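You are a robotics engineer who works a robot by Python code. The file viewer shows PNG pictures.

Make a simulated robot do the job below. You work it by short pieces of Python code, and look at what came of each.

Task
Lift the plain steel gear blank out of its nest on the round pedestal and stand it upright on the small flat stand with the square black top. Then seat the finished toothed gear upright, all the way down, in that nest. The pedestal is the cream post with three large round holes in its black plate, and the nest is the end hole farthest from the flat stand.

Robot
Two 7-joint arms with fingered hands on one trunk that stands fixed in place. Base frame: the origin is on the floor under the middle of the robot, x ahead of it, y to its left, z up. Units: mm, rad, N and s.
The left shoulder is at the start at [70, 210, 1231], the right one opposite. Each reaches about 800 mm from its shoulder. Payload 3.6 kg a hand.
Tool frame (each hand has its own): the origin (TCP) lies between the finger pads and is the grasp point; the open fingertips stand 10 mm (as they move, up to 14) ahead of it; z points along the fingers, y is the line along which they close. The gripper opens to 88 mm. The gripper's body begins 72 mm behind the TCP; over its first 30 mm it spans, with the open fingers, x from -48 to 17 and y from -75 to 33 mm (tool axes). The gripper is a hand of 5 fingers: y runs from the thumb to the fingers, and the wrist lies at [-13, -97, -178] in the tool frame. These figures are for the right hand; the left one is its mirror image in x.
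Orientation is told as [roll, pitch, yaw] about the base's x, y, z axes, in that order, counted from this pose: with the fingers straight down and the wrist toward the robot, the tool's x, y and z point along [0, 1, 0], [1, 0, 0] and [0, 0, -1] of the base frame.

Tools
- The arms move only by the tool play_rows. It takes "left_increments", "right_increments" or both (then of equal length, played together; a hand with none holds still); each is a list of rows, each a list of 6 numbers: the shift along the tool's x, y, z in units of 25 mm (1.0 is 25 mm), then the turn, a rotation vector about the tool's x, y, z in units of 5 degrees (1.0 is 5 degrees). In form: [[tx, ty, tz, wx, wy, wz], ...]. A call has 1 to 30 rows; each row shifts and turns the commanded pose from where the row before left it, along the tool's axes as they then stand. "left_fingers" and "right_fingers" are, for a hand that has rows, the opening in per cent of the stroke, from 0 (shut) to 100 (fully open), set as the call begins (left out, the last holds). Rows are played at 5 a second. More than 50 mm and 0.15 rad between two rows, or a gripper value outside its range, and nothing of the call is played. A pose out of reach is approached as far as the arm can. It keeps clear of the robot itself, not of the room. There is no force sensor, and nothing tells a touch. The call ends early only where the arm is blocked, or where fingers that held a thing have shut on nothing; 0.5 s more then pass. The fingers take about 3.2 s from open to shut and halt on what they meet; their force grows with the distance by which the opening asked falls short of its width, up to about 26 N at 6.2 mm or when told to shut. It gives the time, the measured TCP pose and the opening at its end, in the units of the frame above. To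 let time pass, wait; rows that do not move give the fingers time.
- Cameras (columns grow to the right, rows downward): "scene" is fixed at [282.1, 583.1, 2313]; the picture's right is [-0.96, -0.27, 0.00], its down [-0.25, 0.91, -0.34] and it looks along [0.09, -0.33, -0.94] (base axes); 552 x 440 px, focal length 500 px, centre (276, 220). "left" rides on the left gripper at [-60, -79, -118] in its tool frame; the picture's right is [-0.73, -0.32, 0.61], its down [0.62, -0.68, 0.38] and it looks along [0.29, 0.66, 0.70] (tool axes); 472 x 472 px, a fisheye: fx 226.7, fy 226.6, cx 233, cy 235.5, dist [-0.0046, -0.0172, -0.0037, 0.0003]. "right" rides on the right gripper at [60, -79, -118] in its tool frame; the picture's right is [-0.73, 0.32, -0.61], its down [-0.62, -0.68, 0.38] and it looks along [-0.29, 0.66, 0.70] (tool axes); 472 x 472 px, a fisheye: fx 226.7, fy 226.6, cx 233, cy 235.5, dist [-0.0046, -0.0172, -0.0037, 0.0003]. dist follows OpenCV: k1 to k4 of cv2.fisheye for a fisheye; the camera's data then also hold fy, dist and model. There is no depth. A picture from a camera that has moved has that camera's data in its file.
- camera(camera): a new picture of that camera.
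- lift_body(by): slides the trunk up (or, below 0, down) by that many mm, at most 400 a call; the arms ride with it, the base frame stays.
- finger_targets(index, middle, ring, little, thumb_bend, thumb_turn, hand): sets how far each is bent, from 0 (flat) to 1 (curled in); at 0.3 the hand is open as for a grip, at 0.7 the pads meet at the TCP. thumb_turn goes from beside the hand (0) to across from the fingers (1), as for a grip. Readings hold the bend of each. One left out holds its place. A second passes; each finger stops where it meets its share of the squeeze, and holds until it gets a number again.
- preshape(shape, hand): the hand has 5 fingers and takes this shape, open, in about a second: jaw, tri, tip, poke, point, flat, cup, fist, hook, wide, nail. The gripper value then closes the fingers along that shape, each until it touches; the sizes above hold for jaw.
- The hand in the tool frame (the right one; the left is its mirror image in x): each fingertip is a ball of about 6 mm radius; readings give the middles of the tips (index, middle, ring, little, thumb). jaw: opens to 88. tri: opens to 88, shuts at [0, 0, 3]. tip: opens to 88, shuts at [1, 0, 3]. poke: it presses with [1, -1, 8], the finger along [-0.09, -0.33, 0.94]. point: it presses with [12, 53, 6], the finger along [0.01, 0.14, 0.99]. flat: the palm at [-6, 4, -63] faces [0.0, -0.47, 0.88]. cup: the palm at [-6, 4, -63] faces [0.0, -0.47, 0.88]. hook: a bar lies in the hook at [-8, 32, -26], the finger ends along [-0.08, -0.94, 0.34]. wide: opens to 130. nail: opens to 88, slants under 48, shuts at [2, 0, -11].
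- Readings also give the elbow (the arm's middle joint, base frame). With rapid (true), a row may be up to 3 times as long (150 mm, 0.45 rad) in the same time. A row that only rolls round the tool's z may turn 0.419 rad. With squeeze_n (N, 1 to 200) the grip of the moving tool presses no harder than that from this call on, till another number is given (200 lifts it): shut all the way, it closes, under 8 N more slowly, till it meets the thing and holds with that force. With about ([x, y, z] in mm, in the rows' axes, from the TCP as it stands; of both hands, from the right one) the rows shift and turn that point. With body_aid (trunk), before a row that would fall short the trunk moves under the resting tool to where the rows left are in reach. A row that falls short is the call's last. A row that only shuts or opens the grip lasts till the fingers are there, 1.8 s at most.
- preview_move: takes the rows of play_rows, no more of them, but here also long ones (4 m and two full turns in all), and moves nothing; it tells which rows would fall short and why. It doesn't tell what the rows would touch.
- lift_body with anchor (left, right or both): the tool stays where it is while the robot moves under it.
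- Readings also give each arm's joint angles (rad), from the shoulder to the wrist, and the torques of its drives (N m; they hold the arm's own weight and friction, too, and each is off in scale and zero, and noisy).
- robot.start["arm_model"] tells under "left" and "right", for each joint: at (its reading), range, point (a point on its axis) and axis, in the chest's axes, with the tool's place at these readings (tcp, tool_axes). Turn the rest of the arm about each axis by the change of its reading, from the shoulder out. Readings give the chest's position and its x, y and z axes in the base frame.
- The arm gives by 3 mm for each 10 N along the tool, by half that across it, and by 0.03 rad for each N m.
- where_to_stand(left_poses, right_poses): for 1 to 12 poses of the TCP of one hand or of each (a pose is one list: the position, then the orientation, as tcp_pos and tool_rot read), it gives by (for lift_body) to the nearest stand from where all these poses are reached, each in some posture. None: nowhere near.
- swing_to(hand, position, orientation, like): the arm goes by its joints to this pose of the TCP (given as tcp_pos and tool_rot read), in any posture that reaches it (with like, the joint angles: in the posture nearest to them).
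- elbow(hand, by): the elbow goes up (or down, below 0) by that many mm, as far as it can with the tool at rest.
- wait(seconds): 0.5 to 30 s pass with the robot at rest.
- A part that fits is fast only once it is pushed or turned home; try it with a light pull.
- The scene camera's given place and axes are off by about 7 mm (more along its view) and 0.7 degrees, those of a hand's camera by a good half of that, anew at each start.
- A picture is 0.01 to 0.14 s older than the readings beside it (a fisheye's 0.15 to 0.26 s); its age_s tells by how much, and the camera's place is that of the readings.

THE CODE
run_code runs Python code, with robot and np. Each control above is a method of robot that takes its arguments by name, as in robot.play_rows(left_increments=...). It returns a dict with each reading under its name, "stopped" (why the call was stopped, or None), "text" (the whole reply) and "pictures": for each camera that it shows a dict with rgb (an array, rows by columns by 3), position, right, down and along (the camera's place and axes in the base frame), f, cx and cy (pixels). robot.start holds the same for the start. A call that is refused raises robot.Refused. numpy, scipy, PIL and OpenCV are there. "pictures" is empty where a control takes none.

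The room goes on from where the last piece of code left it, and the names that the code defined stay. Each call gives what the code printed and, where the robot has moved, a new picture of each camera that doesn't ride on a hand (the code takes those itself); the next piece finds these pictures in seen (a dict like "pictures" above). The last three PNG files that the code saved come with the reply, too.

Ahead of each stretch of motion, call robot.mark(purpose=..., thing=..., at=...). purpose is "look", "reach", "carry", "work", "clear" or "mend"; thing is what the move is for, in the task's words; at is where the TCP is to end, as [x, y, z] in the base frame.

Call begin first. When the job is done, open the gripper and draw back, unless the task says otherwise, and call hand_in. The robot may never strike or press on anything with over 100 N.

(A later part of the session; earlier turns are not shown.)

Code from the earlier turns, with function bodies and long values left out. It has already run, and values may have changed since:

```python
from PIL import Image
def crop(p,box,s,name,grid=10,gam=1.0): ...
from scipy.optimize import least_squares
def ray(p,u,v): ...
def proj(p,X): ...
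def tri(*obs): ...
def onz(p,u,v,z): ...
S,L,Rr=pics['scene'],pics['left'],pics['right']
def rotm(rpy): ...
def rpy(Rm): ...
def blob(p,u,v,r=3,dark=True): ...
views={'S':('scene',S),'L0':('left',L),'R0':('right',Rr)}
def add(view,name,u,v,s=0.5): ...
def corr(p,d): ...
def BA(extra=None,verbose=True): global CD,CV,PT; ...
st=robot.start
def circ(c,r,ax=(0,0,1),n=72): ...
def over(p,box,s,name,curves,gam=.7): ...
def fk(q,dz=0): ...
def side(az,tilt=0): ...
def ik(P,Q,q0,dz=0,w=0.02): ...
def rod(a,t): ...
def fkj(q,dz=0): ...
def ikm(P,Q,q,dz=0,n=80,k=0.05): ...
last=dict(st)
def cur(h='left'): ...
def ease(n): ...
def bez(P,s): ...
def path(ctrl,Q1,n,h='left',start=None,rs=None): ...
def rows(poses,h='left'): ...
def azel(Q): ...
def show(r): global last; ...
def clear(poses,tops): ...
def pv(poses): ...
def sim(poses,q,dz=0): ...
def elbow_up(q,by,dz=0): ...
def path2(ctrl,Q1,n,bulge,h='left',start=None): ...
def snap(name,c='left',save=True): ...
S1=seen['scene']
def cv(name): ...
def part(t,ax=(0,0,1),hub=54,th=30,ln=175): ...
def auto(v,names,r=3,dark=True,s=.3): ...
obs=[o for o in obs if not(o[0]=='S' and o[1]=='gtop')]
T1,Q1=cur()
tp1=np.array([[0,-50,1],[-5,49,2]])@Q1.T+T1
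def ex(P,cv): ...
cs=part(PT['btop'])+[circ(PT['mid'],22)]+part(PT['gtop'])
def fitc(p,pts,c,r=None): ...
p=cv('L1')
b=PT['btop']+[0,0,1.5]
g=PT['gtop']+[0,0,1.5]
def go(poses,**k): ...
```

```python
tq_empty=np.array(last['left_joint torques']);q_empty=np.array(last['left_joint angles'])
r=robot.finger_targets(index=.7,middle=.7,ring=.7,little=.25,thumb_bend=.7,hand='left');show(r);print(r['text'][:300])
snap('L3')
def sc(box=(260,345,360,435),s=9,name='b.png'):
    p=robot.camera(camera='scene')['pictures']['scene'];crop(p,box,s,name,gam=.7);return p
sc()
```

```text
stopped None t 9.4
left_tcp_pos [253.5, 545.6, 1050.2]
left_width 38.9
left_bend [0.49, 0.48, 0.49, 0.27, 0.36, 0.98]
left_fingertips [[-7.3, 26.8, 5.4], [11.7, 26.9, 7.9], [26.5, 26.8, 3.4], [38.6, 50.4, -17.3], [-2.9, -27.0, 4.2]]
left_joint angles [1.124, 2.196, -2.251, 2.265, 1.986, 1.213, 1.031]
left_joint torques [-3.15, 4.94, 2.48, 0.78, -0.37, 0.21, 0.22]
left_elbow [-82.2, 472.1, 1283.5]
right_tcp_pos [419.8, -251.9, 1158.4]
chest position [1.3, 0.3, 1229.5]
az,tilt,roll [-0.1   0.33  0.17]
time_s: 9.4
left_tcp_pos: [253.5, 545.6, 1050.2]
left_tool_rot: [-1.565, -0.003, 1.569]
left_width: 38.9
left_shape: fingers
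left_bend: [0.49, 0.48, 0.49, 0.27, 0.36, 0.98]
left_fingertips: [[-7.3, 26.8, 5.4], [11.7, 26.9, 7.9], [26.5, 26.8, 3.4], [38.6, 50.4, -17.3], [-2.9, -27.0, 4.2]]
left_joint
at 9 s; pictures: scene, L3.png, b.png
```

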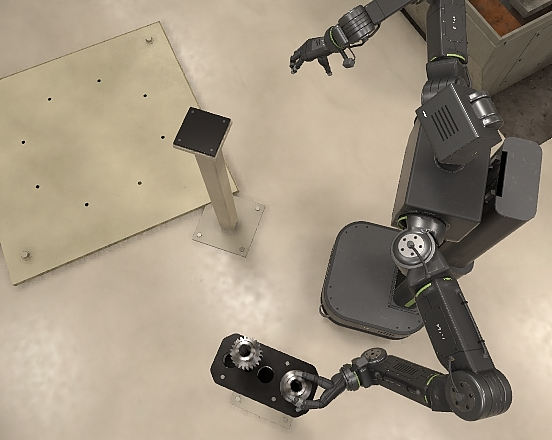

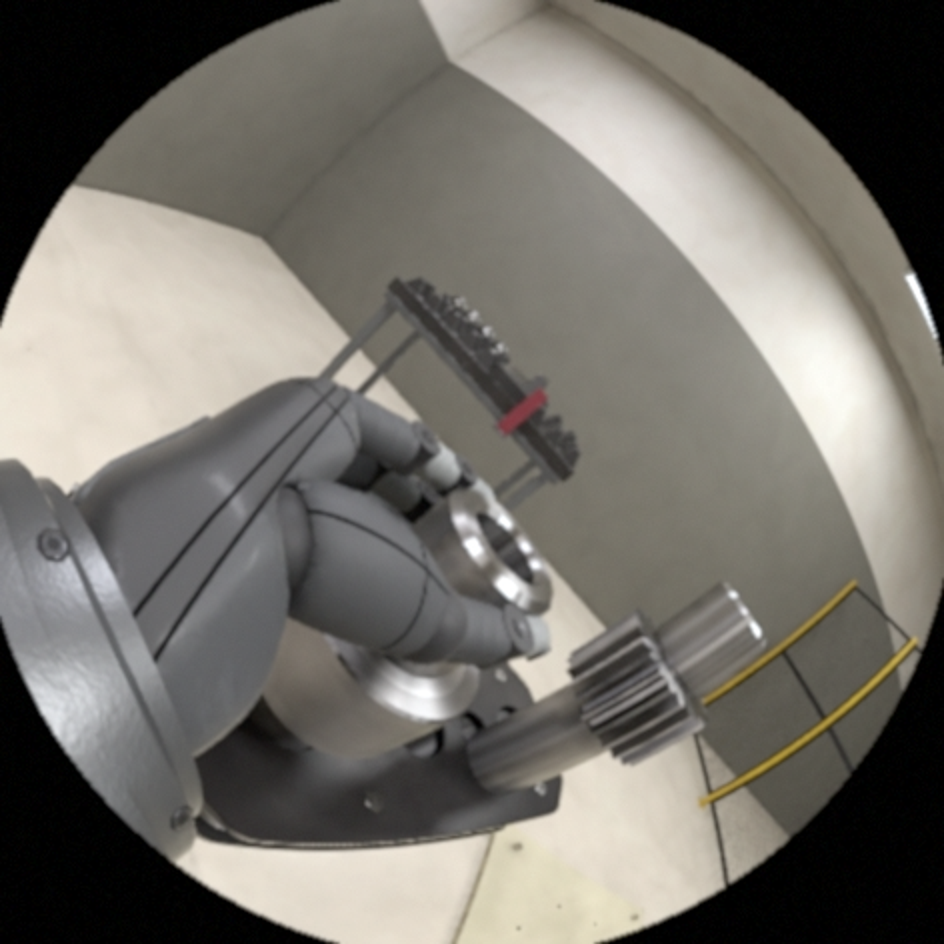

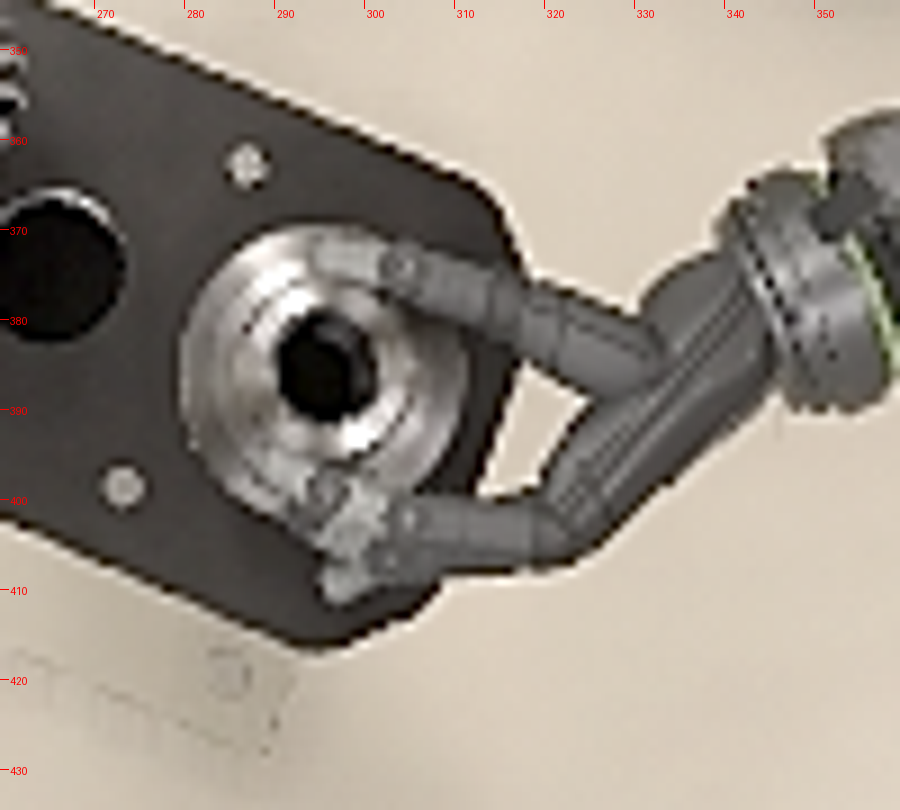

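```python
Pg,Qg=cur()
robot.mark(purpose='carry',thing='plain steel gear blank',at=(Pg+[0,0,32]).tolist())
go(path([Pg+[0,0,32]],None,7))
snap('L4');sc()
```

```text
stopped None t 11.2
left_tcp_pos [255.3, 549.1, 1083.0]
left_width 0.1
left_bend [0.62, 0.62, 0.56, 0.26, 0.77, 1.0]
left_fingertips [[-6.3, 13.1, 4.3], [10.5, 11.5, 6.3], [27.4, 20.6, 1.6], [38.6, 50.4, -17.3], [-4.8, 4.8, -0.9]]
left_joint angles [1.065, 2.295, -2.122, 2.339, 2.025, 1.127, 1.03]
left_joint torques [-2.41, 4.5, 2.83, 2.2, -1.17, 0.47, 0.06]
left_elbow [-99.1, 456.3, 1308.0]
right_tcp_pos [420.2, -249.9, 1158.1]
chest position [2.0, 3.7, 1230.9]
az,tilt,roll [-0.05  0.22 -0.06]
at 12 s; pictures: scene, L4.png, b.png
```

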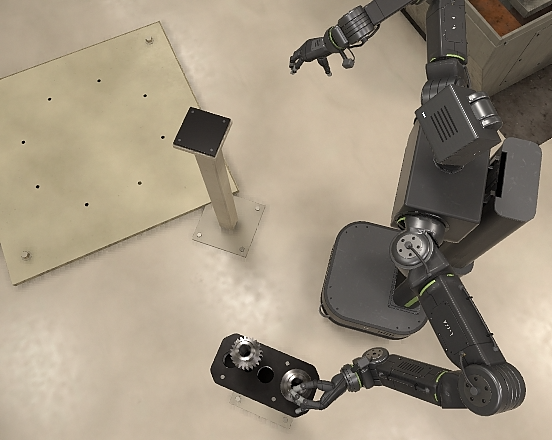

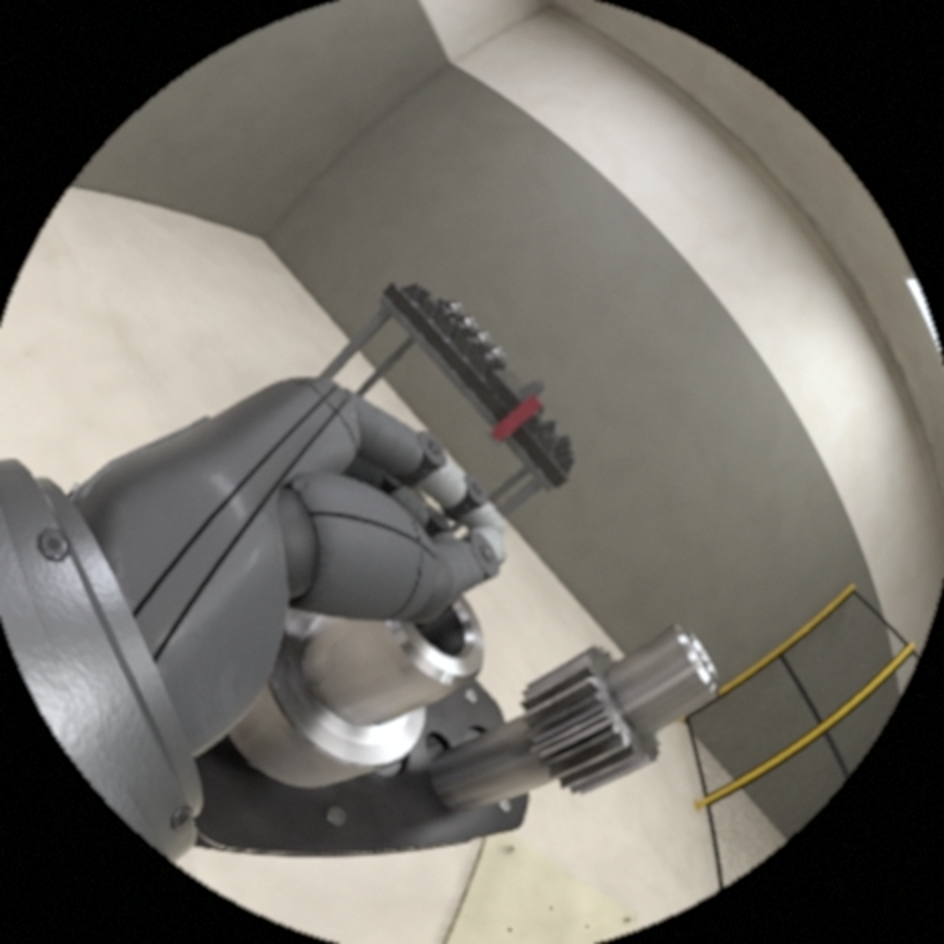

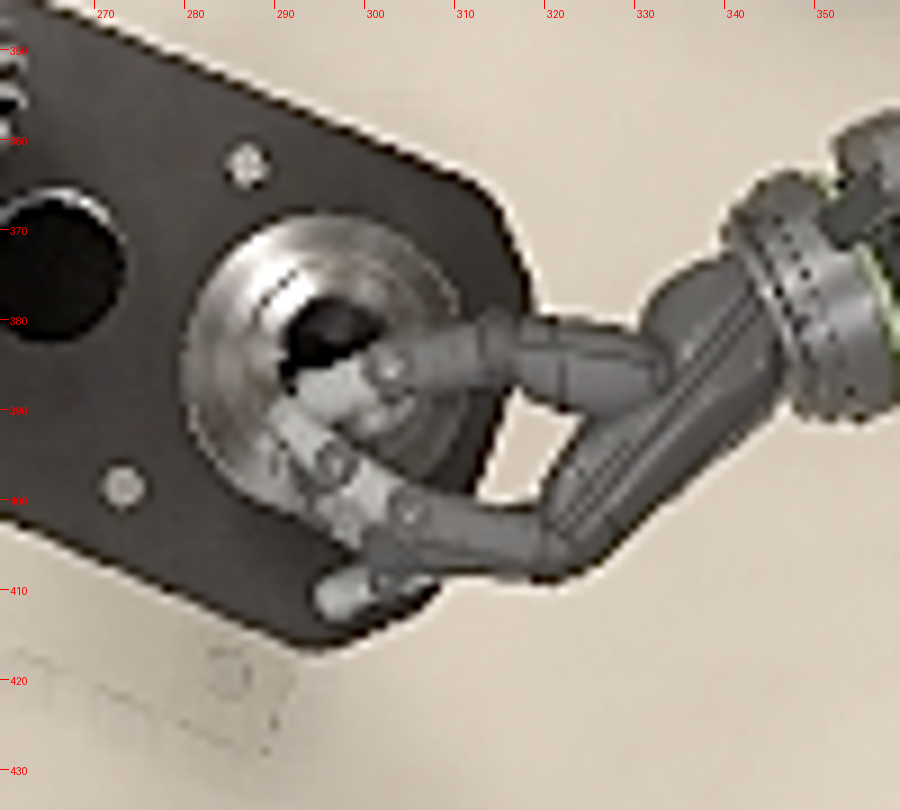

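```python
r=robot.camera(camera='left');print(r.keys())
q=np.array(last['left_joint angles']);p,Rm,pts,J=fkj(q)
c=p+Rm@np.array([31,16,1.]);Jc=np.cross(J[3:].T,c-pts)/1000
print(Jc.T.round(3))
T=[]
for i in range(6):
    r=robot.camera(camera='left');T.append(r.get('left_joint torques'))
print(T)
d=np.array(last['left_joint torques'])-tq_empty;print(d)
print(np.linalg.lstsq(Jc/np.array([.8,.8,.4,.4,.1,.1,.1])[:,None],d/np.array([.8,.8,.4,.4,.1,.1,.1]),rcond=None)[0])
print(last['chest axes'],st['chest axes'])
over(cv('L4'),(90,230,280,420),5,'a.png',part(b,hub=46,th=39))
```

```text
dict_keys(['stopped', 'text', 'taken', 'pictures'])
[[ 0.18 -0.31  0.25  0.15 -0.09 -0.04  0.01]
 [-0.    0.25  0.04 -0.39  0.13  0.1  -0.01]
 [ 0.18  0.17  0.34  0.04 -0.09  0.18  0.02]]
[None, None, None, None, None, None]
[-0.15 -0.28  0.27  1.83 -0.84 -0.06  0.03]
[-1.44 -5.5   2.48]
[[1.0, 0.0, -0.0012], [0.0, 1.0, -0.0019], [0.0012, 0.0019, 1.0]] [[1.0, 0.0, -0.0016], [0.0, 1.0, -0.0017], [0.0016, 0.0017, 1.0]]
at 13 s; pictures: a.png
```

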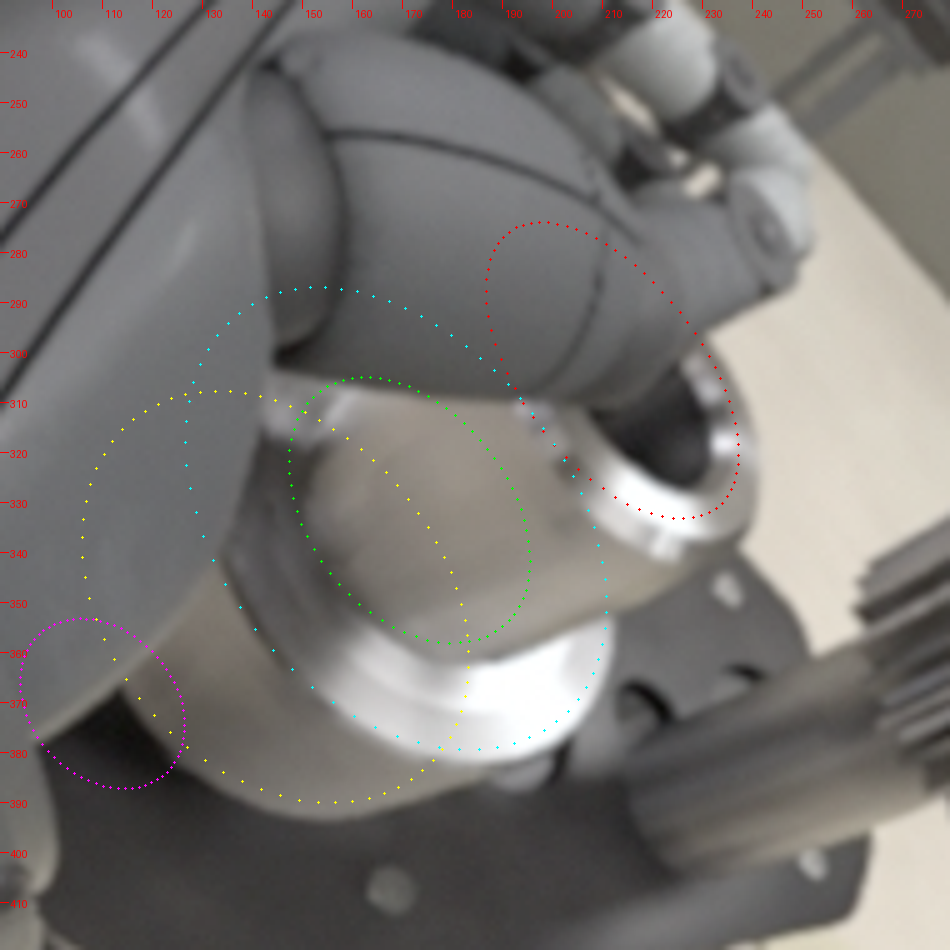

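```python
robot.mark(purpose='mend',thing='plain steel gear blank',at=[261,542.5,992])
show(robot.preshape(shape='wide',hand='left'))
snap('L5');sc()
```

```text
stopped None t 13.4
left_tcp_pos [254.9, 545.9, 1082.6]
left_width 125.1
left_bend [0.16, 0.18, 0.16, 0.04, 0.0, 1.0]
left_fingertips [[-5.1, 68.1, -10.0], [10.8, 67.2, -7.7], [25.2, 65.9, -11.1], [39.2, 62.6, -29.0], [0.5, -68.2, -10.4]]
left_joint angles [1.063, 2.295, -2.124, 2.342, 2.026, 1.127, 1.028]
left_joint torques [-3.6, 5.91, 2.95, 0.45, -0.38, 0.51, 0.03]
left_elbow [-99.1, 456.3, 1308.0]
right_tcp_pos [419.8, -252.1, 1158.5]
chest position [0.2, 0.6, 1230.3]
az,tilt,roll [-0.05  0.22 -0.17]
at 13 s; pictures: scene, L5.png, b.png
```

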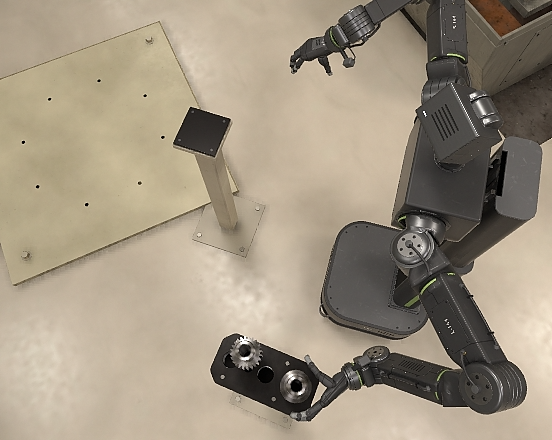

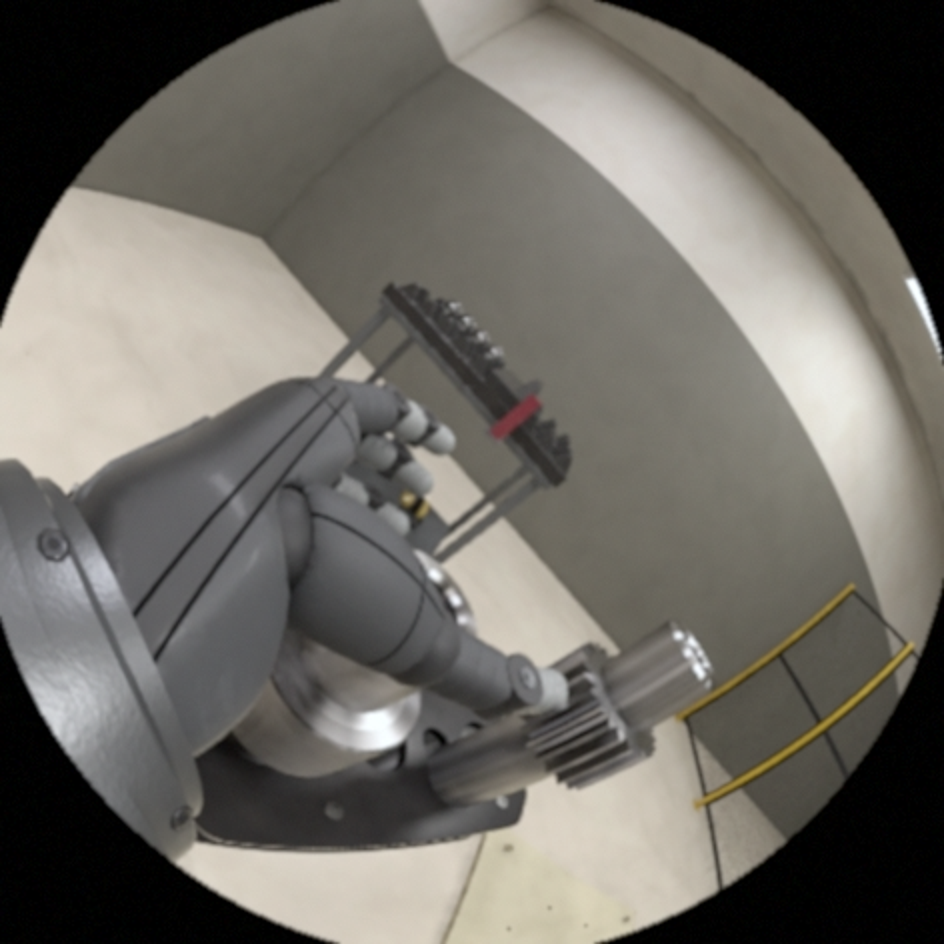

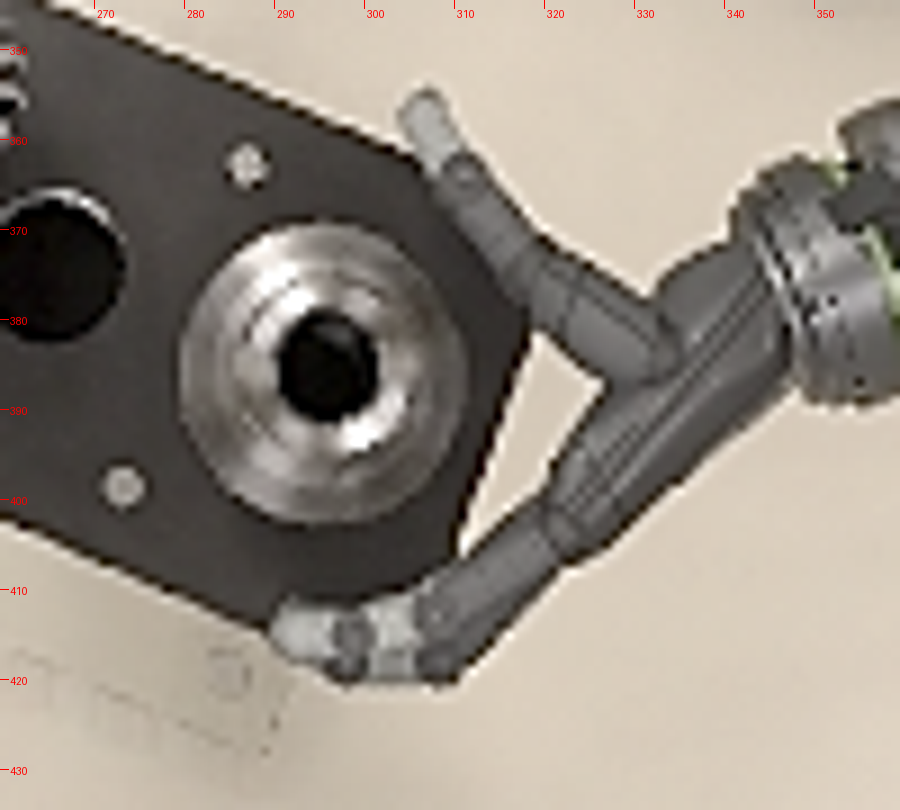

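```python
for v in ['L2','L3','L4','L5']: auto(v,['h1','h8','h7'])
def fitz(p,pts,c,r):
    return least_squares(lambda x:[np.linalg.norm(onz(p,u,v,x[0])[:2]-c[:2])-r for u,v in pts],[c[2]-85])
W=[]
for v in ['L1','L3','L4','L5']:
    for n in ['pb','pc']:
        u,w=proj(cv(v),PT[n])[0].round().astype(int)
        W.append(np.array(crop(views[v][1],(u-12,w-12,u+12,w+12),10,'t.png',grid=5,gam=.8)))
Image.fromarray(np.vstack([np.hstack(W[0::2]),np.hstack(W[1::2])])).save('c.png')
import os;os.remove('t.png')
over(cv('L3'),(115,235,395,405),4,'a.png',part(b,hub=46,th=39)+[circ(PT['mid'],22)]+part(g,hub=46,th=39))
over(cv('L5'),(100,265,380,415),4,'b.png',part(b,hub=46,th=39)+[circ(PT['mid'],22)]+part(g,hub=46,th=39))
```

```text
L2 h1 [258.81 462.86] (np.float64(258.21), np.float64(462.83))
L2 h8 [279.04 451.95] (np.float64(278.25), np.float64(452.22))
L2 h7 [296.88 460.98] (np.float64(296.19), np.float64(461.29))
L3 h1 [259.45 463.18] (np.float64(258.84), np.float64(463.62))
L3 h8 [279.59 452.14] (np.float64(279.11), np.float64(452.71))
L3 h7 [297.55 461.02] (np.float64(297.21), np.float64(461.68))
L4 h1 [254.79 464.34] (np.float64(254.43), np.float64(464.46))
L4 h8 [275.32 453.67] (np.float64(275.07), np.float64(453.7))
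L4 h7 [293.34 462.63] (np.float64(293.07), np.float64(462.8))
L5 h1 [254.95 463.42] (np.float64(253.99), np.float64(463.91))
L5 h8 [275.49 452.75] (np.float64(274.3), np.float64(453.49))
L5 h7 [293.53 461.76] (np.float64(292.46), np.float64(462.41))
at 13 s; pictures: c.png, a.png, b.png
```

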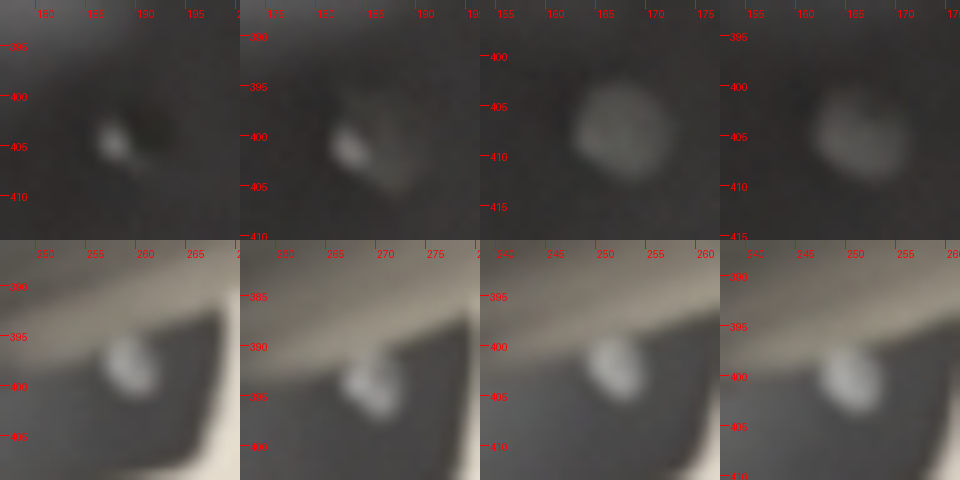

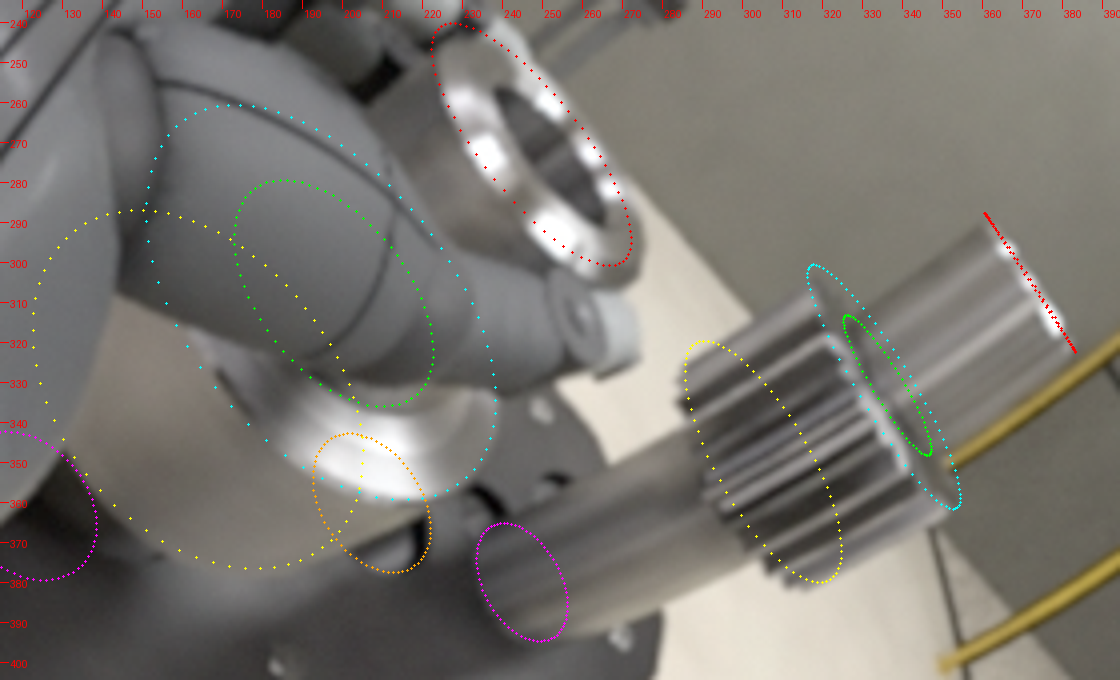

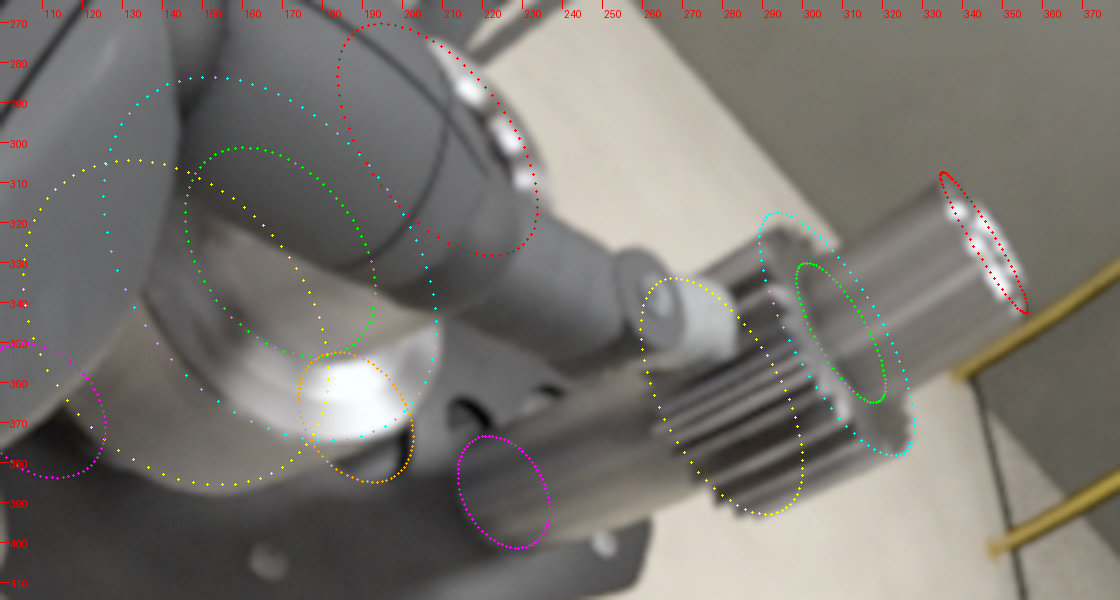

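```python
obs=[o for o in obs if not(o[0]=='L1' and o[1] in('pb','btop'))]
add('L1','pb',189.8,403.5,.6);add('L3','pb',186,400.8,.5);add('L4','pb',167.9,407.4,.4);add('L5','pb',166.5,404.8,.4)
add('L3','pc',269.7,393.9,.5);add('L4','pc',252,402.2,.5);add('L5','pc',250.6,400.4,.5)
add('L2','btop',251.3,273.5,.7);add('L3','btop',251,274,.7);add('L3','gtop',370.8,306.3,.7);add('L5','gtop',345.3,326,.7)
BA(ex,False);print(CD,{k:PT[k] for k in['btop','gtop','mid','pa','pb','pc','A']})
show(robot.lift_body(by=-70))
snap('L6')
b=PT['btop'];g=PT['gtop']
over(cv('L6'),(115,195,395,405),4,'a.png',part(b,hub=46,th=39)+[circ(PT['mid'],22)]+part(g,hub=46,th=39))
sc()
```

```text
[[-0.76  1.36  1.66 -0.32 -0.3   0.36]
 [-1.24 -2.55  7.44 -0.07  0.34  0.02]
 [ 0.86  0.09 -3.84 -0.52  0.28 -0.28]] {'btop': array([ 253.65,  546.19, 1062.61]), 'gtop': array([ 390.06,  504.36, 1110.98]), 'mid': array([335.44, 535.19, 936.75]), 'pa': array([298.49, 589.65, 936.83]), 'pb': array([286.84, 493.98, 936.76]), 'pc': array([430.48, 476.2 , 937.12]), 'A': array([813.73, -70.76, 889.76])}
stopped None t 14.8
left_tcp_pos [253.8, 545.1, 1013.7]
left_width 129.6
left_bend [0.13, 0.15, 0.12, 0.0, 0.0, 1.0]
left_fingertips [[-5.7, 69.6, -11.5], [8.0, 71.1, -10.6], [22.6, 70.8, -13.7], [38.1, 64.0, -30.6], [0.0, -70.4, -13.2]]
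left_joint angles [1.073, 2.304, -2.128, 2.346, 2.025, 1.119, 1.025]
left_joint torques [-2.77, 4.89, 2.82, -0.03, -0.51, 0.63, 0.04]
left_elbow [-100.4, 453.2, 1236.6]
right_tcp_pos [418.7, -251.6, 1089.7]
chest position [0.8, 0.7, 1162.0]
az,tilt,roll [-0.1   0.27 -0.29]
at 15 s; pictures: scene, L6.png, a.png, b.png
```

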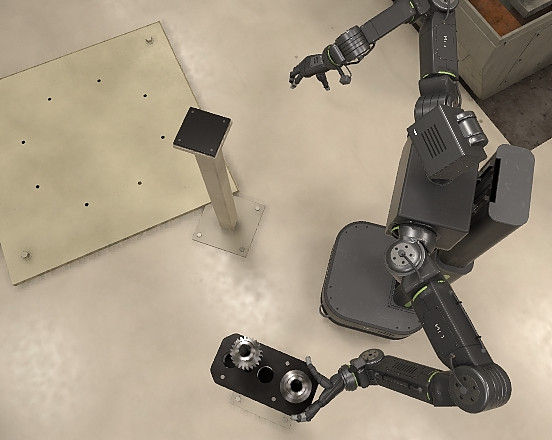

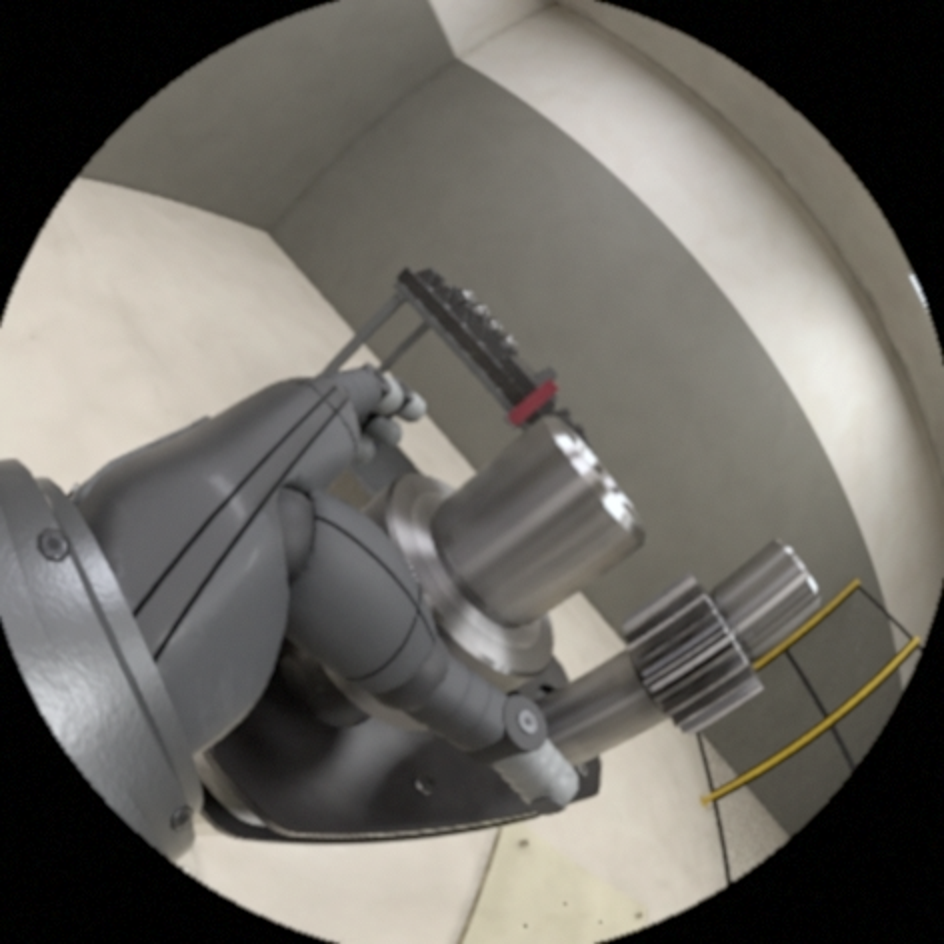

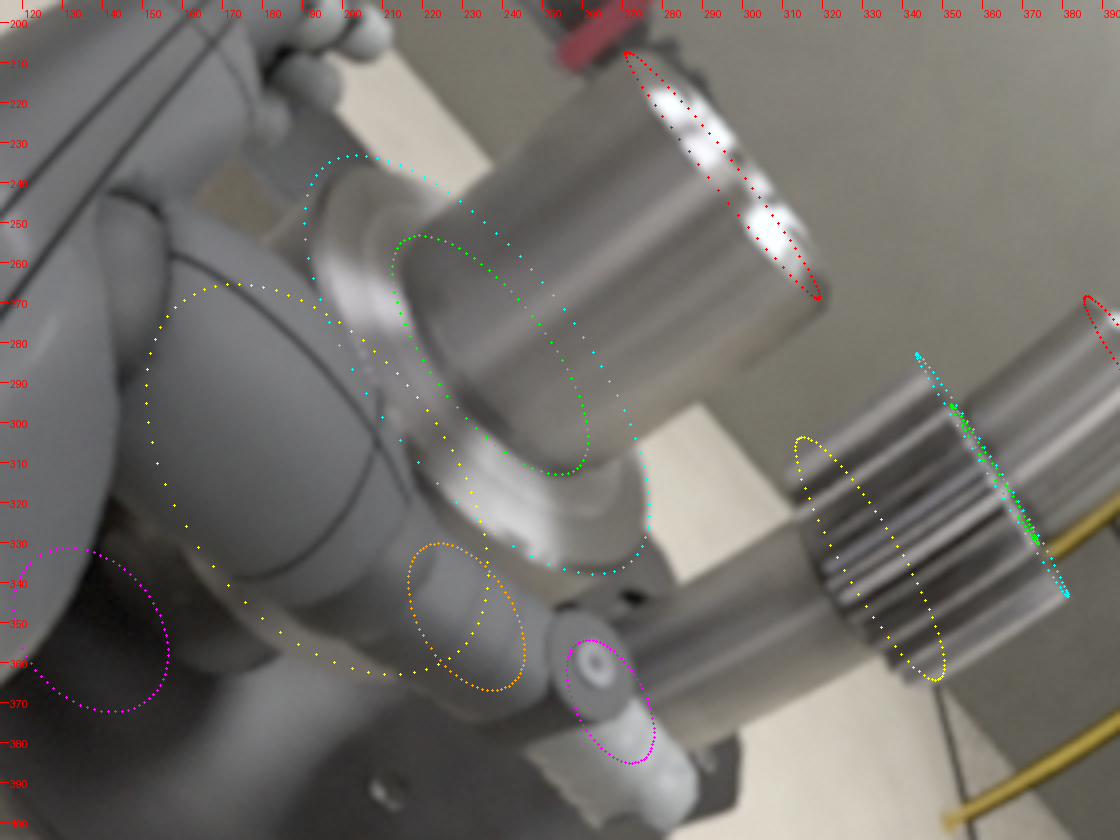

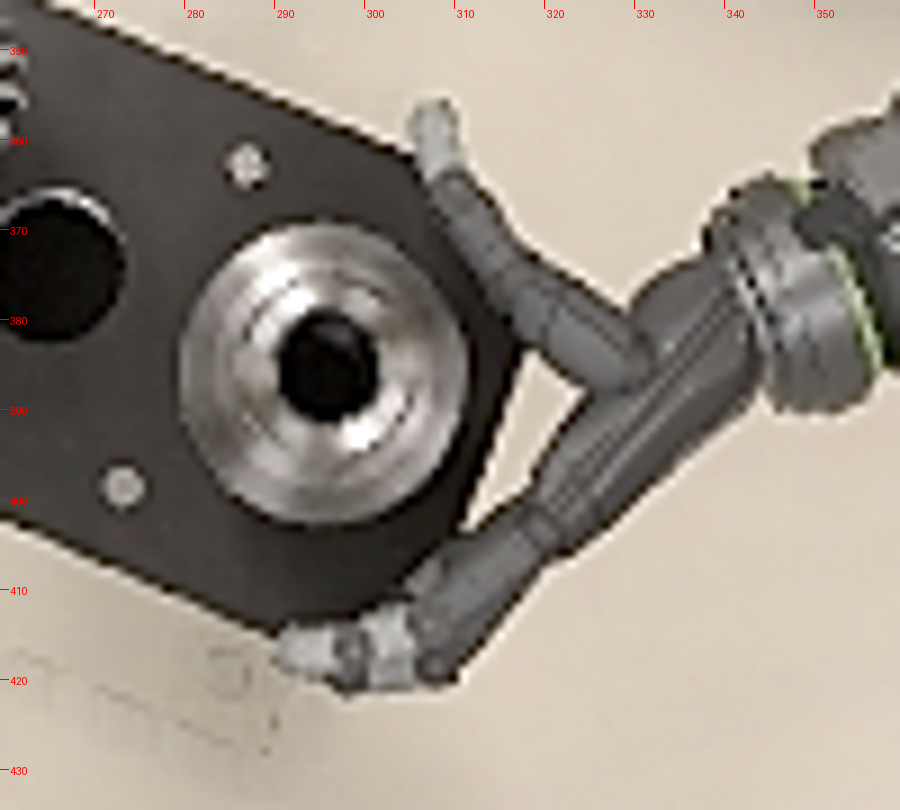

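```python
robot.mark(purpose='reach',thing='plain steel gear blank',at=[259.5,544,990])
go(path([[259.5,544,990]],side(0),6))
tq_empty=np.array(last['left_joint torques'])
snap('L7',save=False)
if last['stopped'] is None:
    show(robot.play_rows(left_increments=[[0]*6]*12,left_fingers=0))
snap('L8');sc()
```

```text
stopped None t 16.5
left_tcp_pos [260.0, 545.6, 990.1]
left_width 129.6
left_bend [0.13, 0.15, 0.12, 0.0, 0.0, 1.0]
left_fingertips [[-5.7, 69.6, -11.5], [8.0, 71.1, -10.6], [22.6, 70.8, -13.7], [38.1, 64.0, -30.6], [0.0, -70.4, -13.2]]
left_joint angles [1.121, 2.208, -2.215, 2.288, 2.011, 1.194, 1.018]
left_joint torques [-2.5, 4.69, 2.79, 0.45, -0.38, 0.57, 0.0]
left_elbow [-85.1, 469.8, 1214.0]
right_tcp_pos [418.8, -251.4, 1089.2]
chest position [0.9, 0.9, 1162.3]
az,tilt,roll [-0.05 -0.24 -0.11]
stopped None t 21.6
left_tcp_pos [258.5, 546.3, 988.8]
left_width 76.4
left_bend [0.3, 0.38, 0.4, 0.4, 0.37, 0.98]
left_fingertips [[-5.7, 49.3, 2.0], [8.6, 41.7, 3.1], [23.4, 40.5, -0.6], [34.9, 39.8, -11.4], [-0.1, -41.7, 2.9]]
left_joint angles [1.121, 2.21, -2.213, 2.29, 2.014, 1.194, 1.016]
left_joint torques [-2.36, 4.47, 3.66, 1.38, -1.04, 0.55, -0.12]
left_elbow [-85.2, 470.5, 1216.4]
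right_tcp_pos [420.5, -250.5, 1090.3]
chest position [0.2, 1.0, 1161.0]
az,tilt,roll [ 0.07 -0.24 -0.11]
at 22 s; pictures: scene, L8.png, b.png
```

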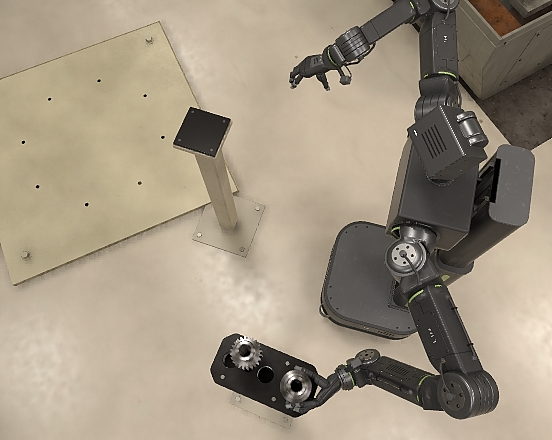

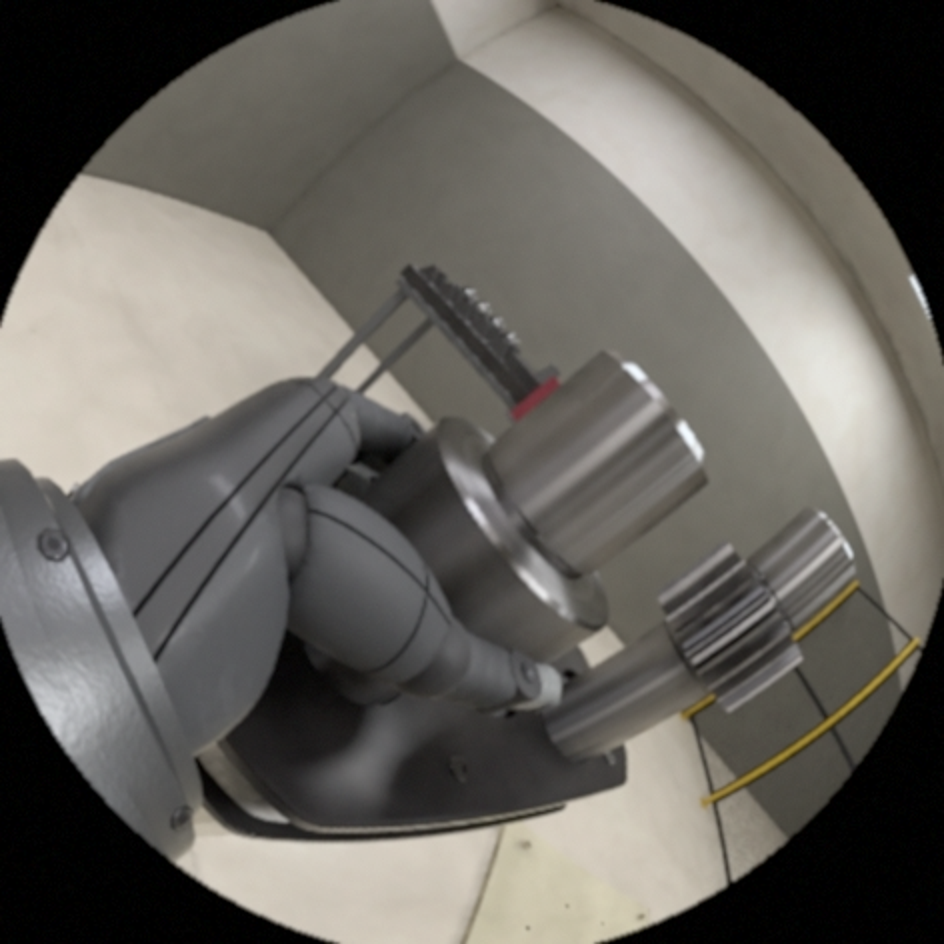

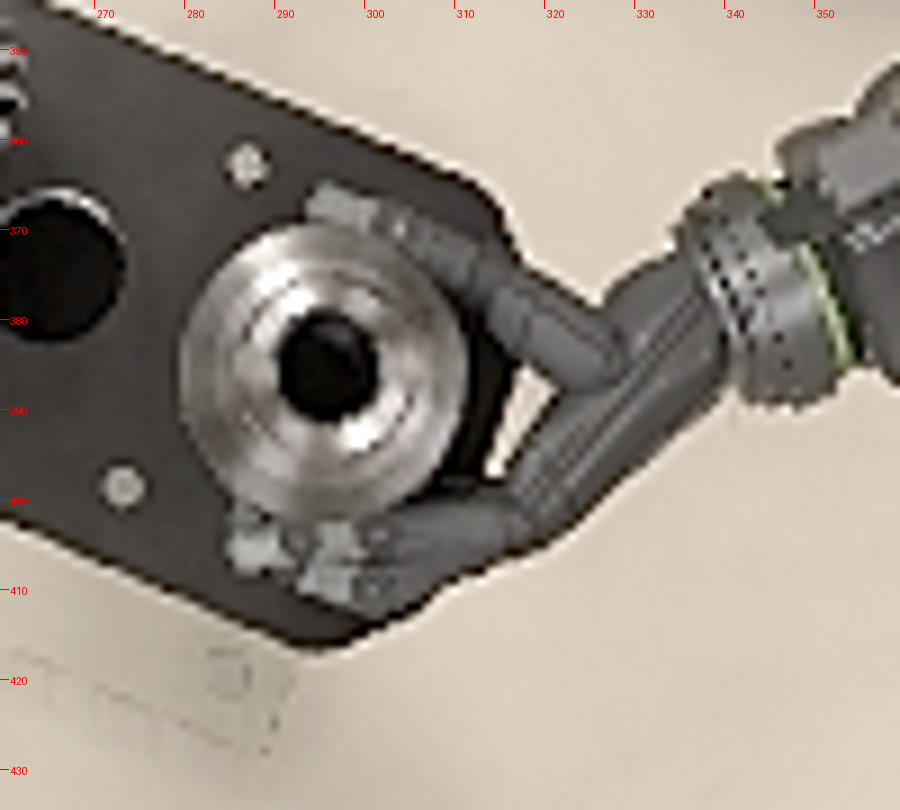

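```python
show(robot.finger_targets(ring=.56,little=.56,hand='left'))
snap('L9');sc()
```

```text
stopped None t 22.5
left_tcp_pos [258.5, 546.5, 988.9]
left_width 76.4
left_bend [0.3, 0.38, 0.44, 0.46, 0.37, 0.98]
left_fingertips [[-5.7, 49.3, 2.0], [9.4, 41.5, 2.7], [24.0, 35.0, 0.7], [38.8, 33.0, -9.8], [-0.1, -41.7, 2.9]]
left_joint angles [1.119, 2.21, -2.213, 2.29, 2.014, 1.192, 1.016]
left_joint torques [-2.64, 4.95, 3.65, 1.45, -1.07, 0.4, -0.19]
left_elbow [-83.2, 470.2, 1217.1]
right_tcp_pos [420.5, -250.4, 1090.4]
chest position [0.2, 1.1, 1161.0]
az,tilt,roll [ 0.07 -0.24 -0.23]
at 23 s; pictures: scene, L9.png, b.png
```

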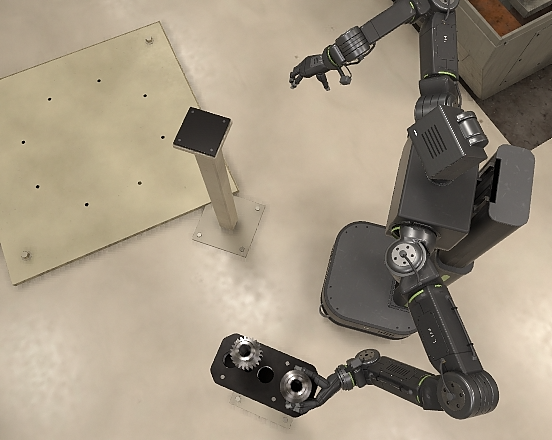

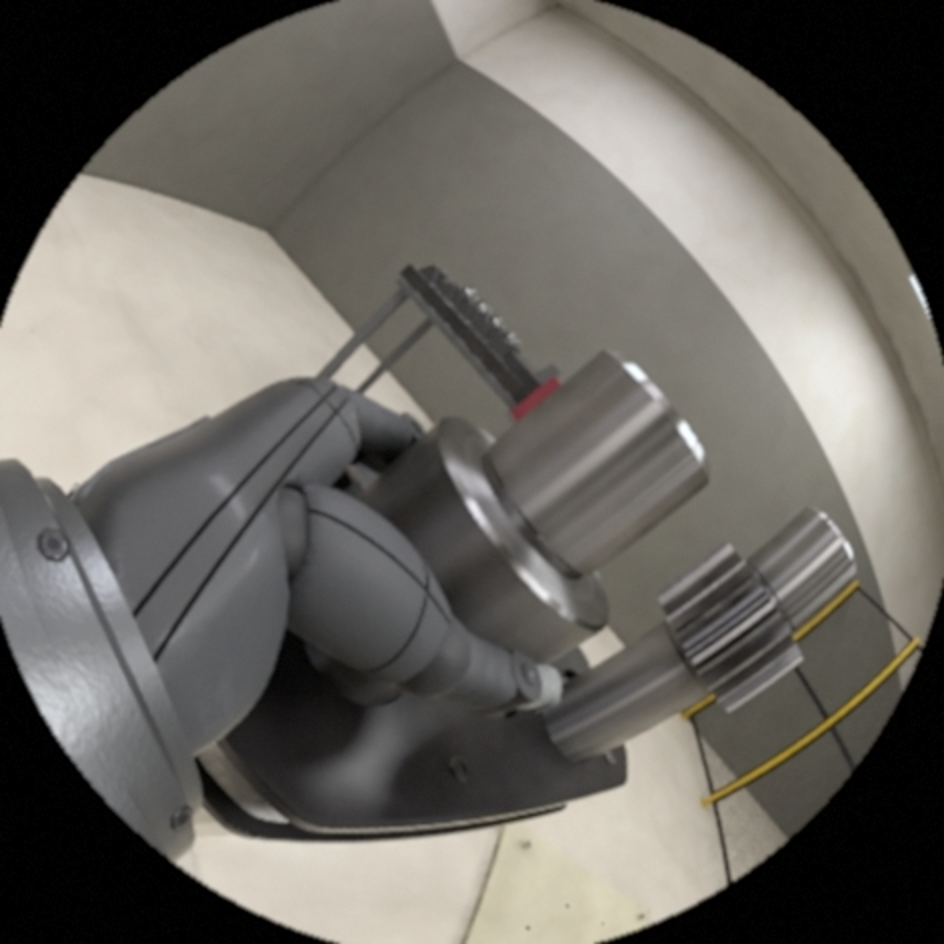

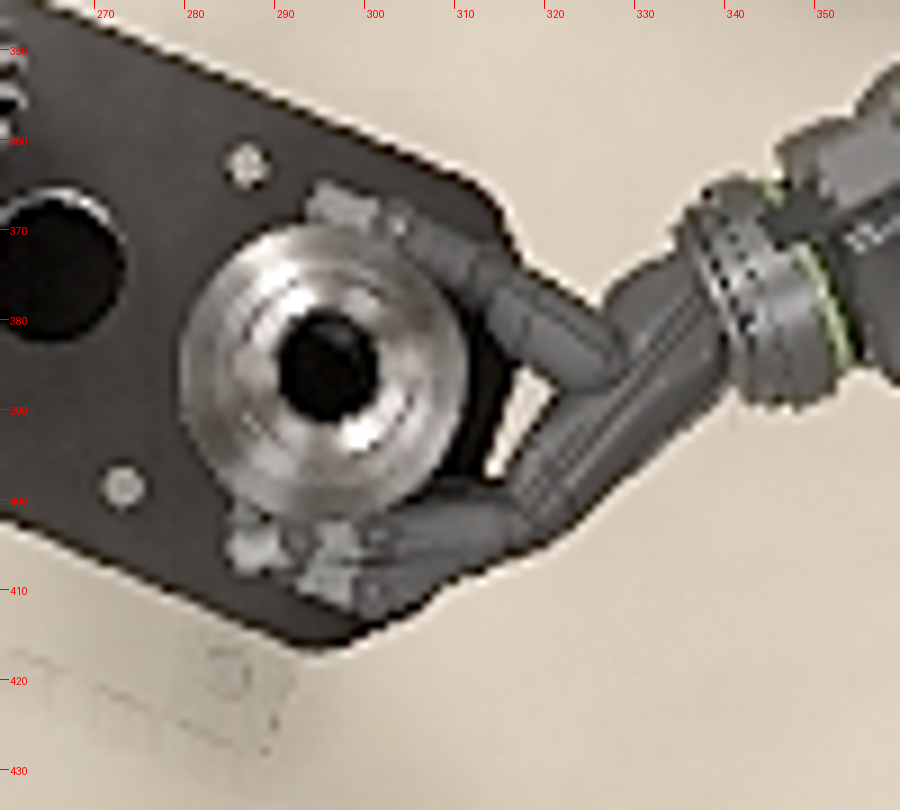

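```python
Pg,Qg=cur()
robot.mark(purpose='carry',thing='plain steel gear blank',at=(Pg+[0,0,20]).tolist())
go([cur()]*2+path([Pg+[0,0,20]],None,6))
snap('L10');sc()
def force(base=None):
    q=np.array(last['left_joint angles']);p,Rm,pts,J=fkj(q);Jc=J[:3].T/1000
    d=np.array(last['left_joint torques'])-(tq_empty if base is None else base);w=np.array([.8,.8,.4,.4,.15,.15,.3])
    return np.linalg.lstsq(Jc/w[:,None],d/w,rcond=None)[0]
print(force())
```

```text
stopped None t 24.7
left_tcp_pos [261.3, 545.4, 1008.7]
left_width 74.6
left_bend [0.35, 0.41, 0.51, 0.55, 0.38, 1.0]
left_fingertips [[-2.2, 43.0, 4.3], [9.9, 38.2, 4.0], [27.8, 25.5, 1.1], [36.6, 24.0, -10.8], [7.1, -46.3, 0.7]]
left_joint angles [1.089, 2.267, -2.145, 2.339, 2.032, 1.154, 1.007]
left_joint torques [0.96, 11.3, 12.65, 1.58, -2.65, 4.96, 0.66]
left_elbow [-96.0, 463.0, 1229.5]
right_tcp_pos [420.9, -248.8, 1088.8]
chest position [2.8, 3.6, 1159.8]
az,tilt,roll [ 0.13 -0.47 -0.23]
[ 1.08  1.45 26.86]
at 25 s; pictures: scene, L10.png, b.png
```

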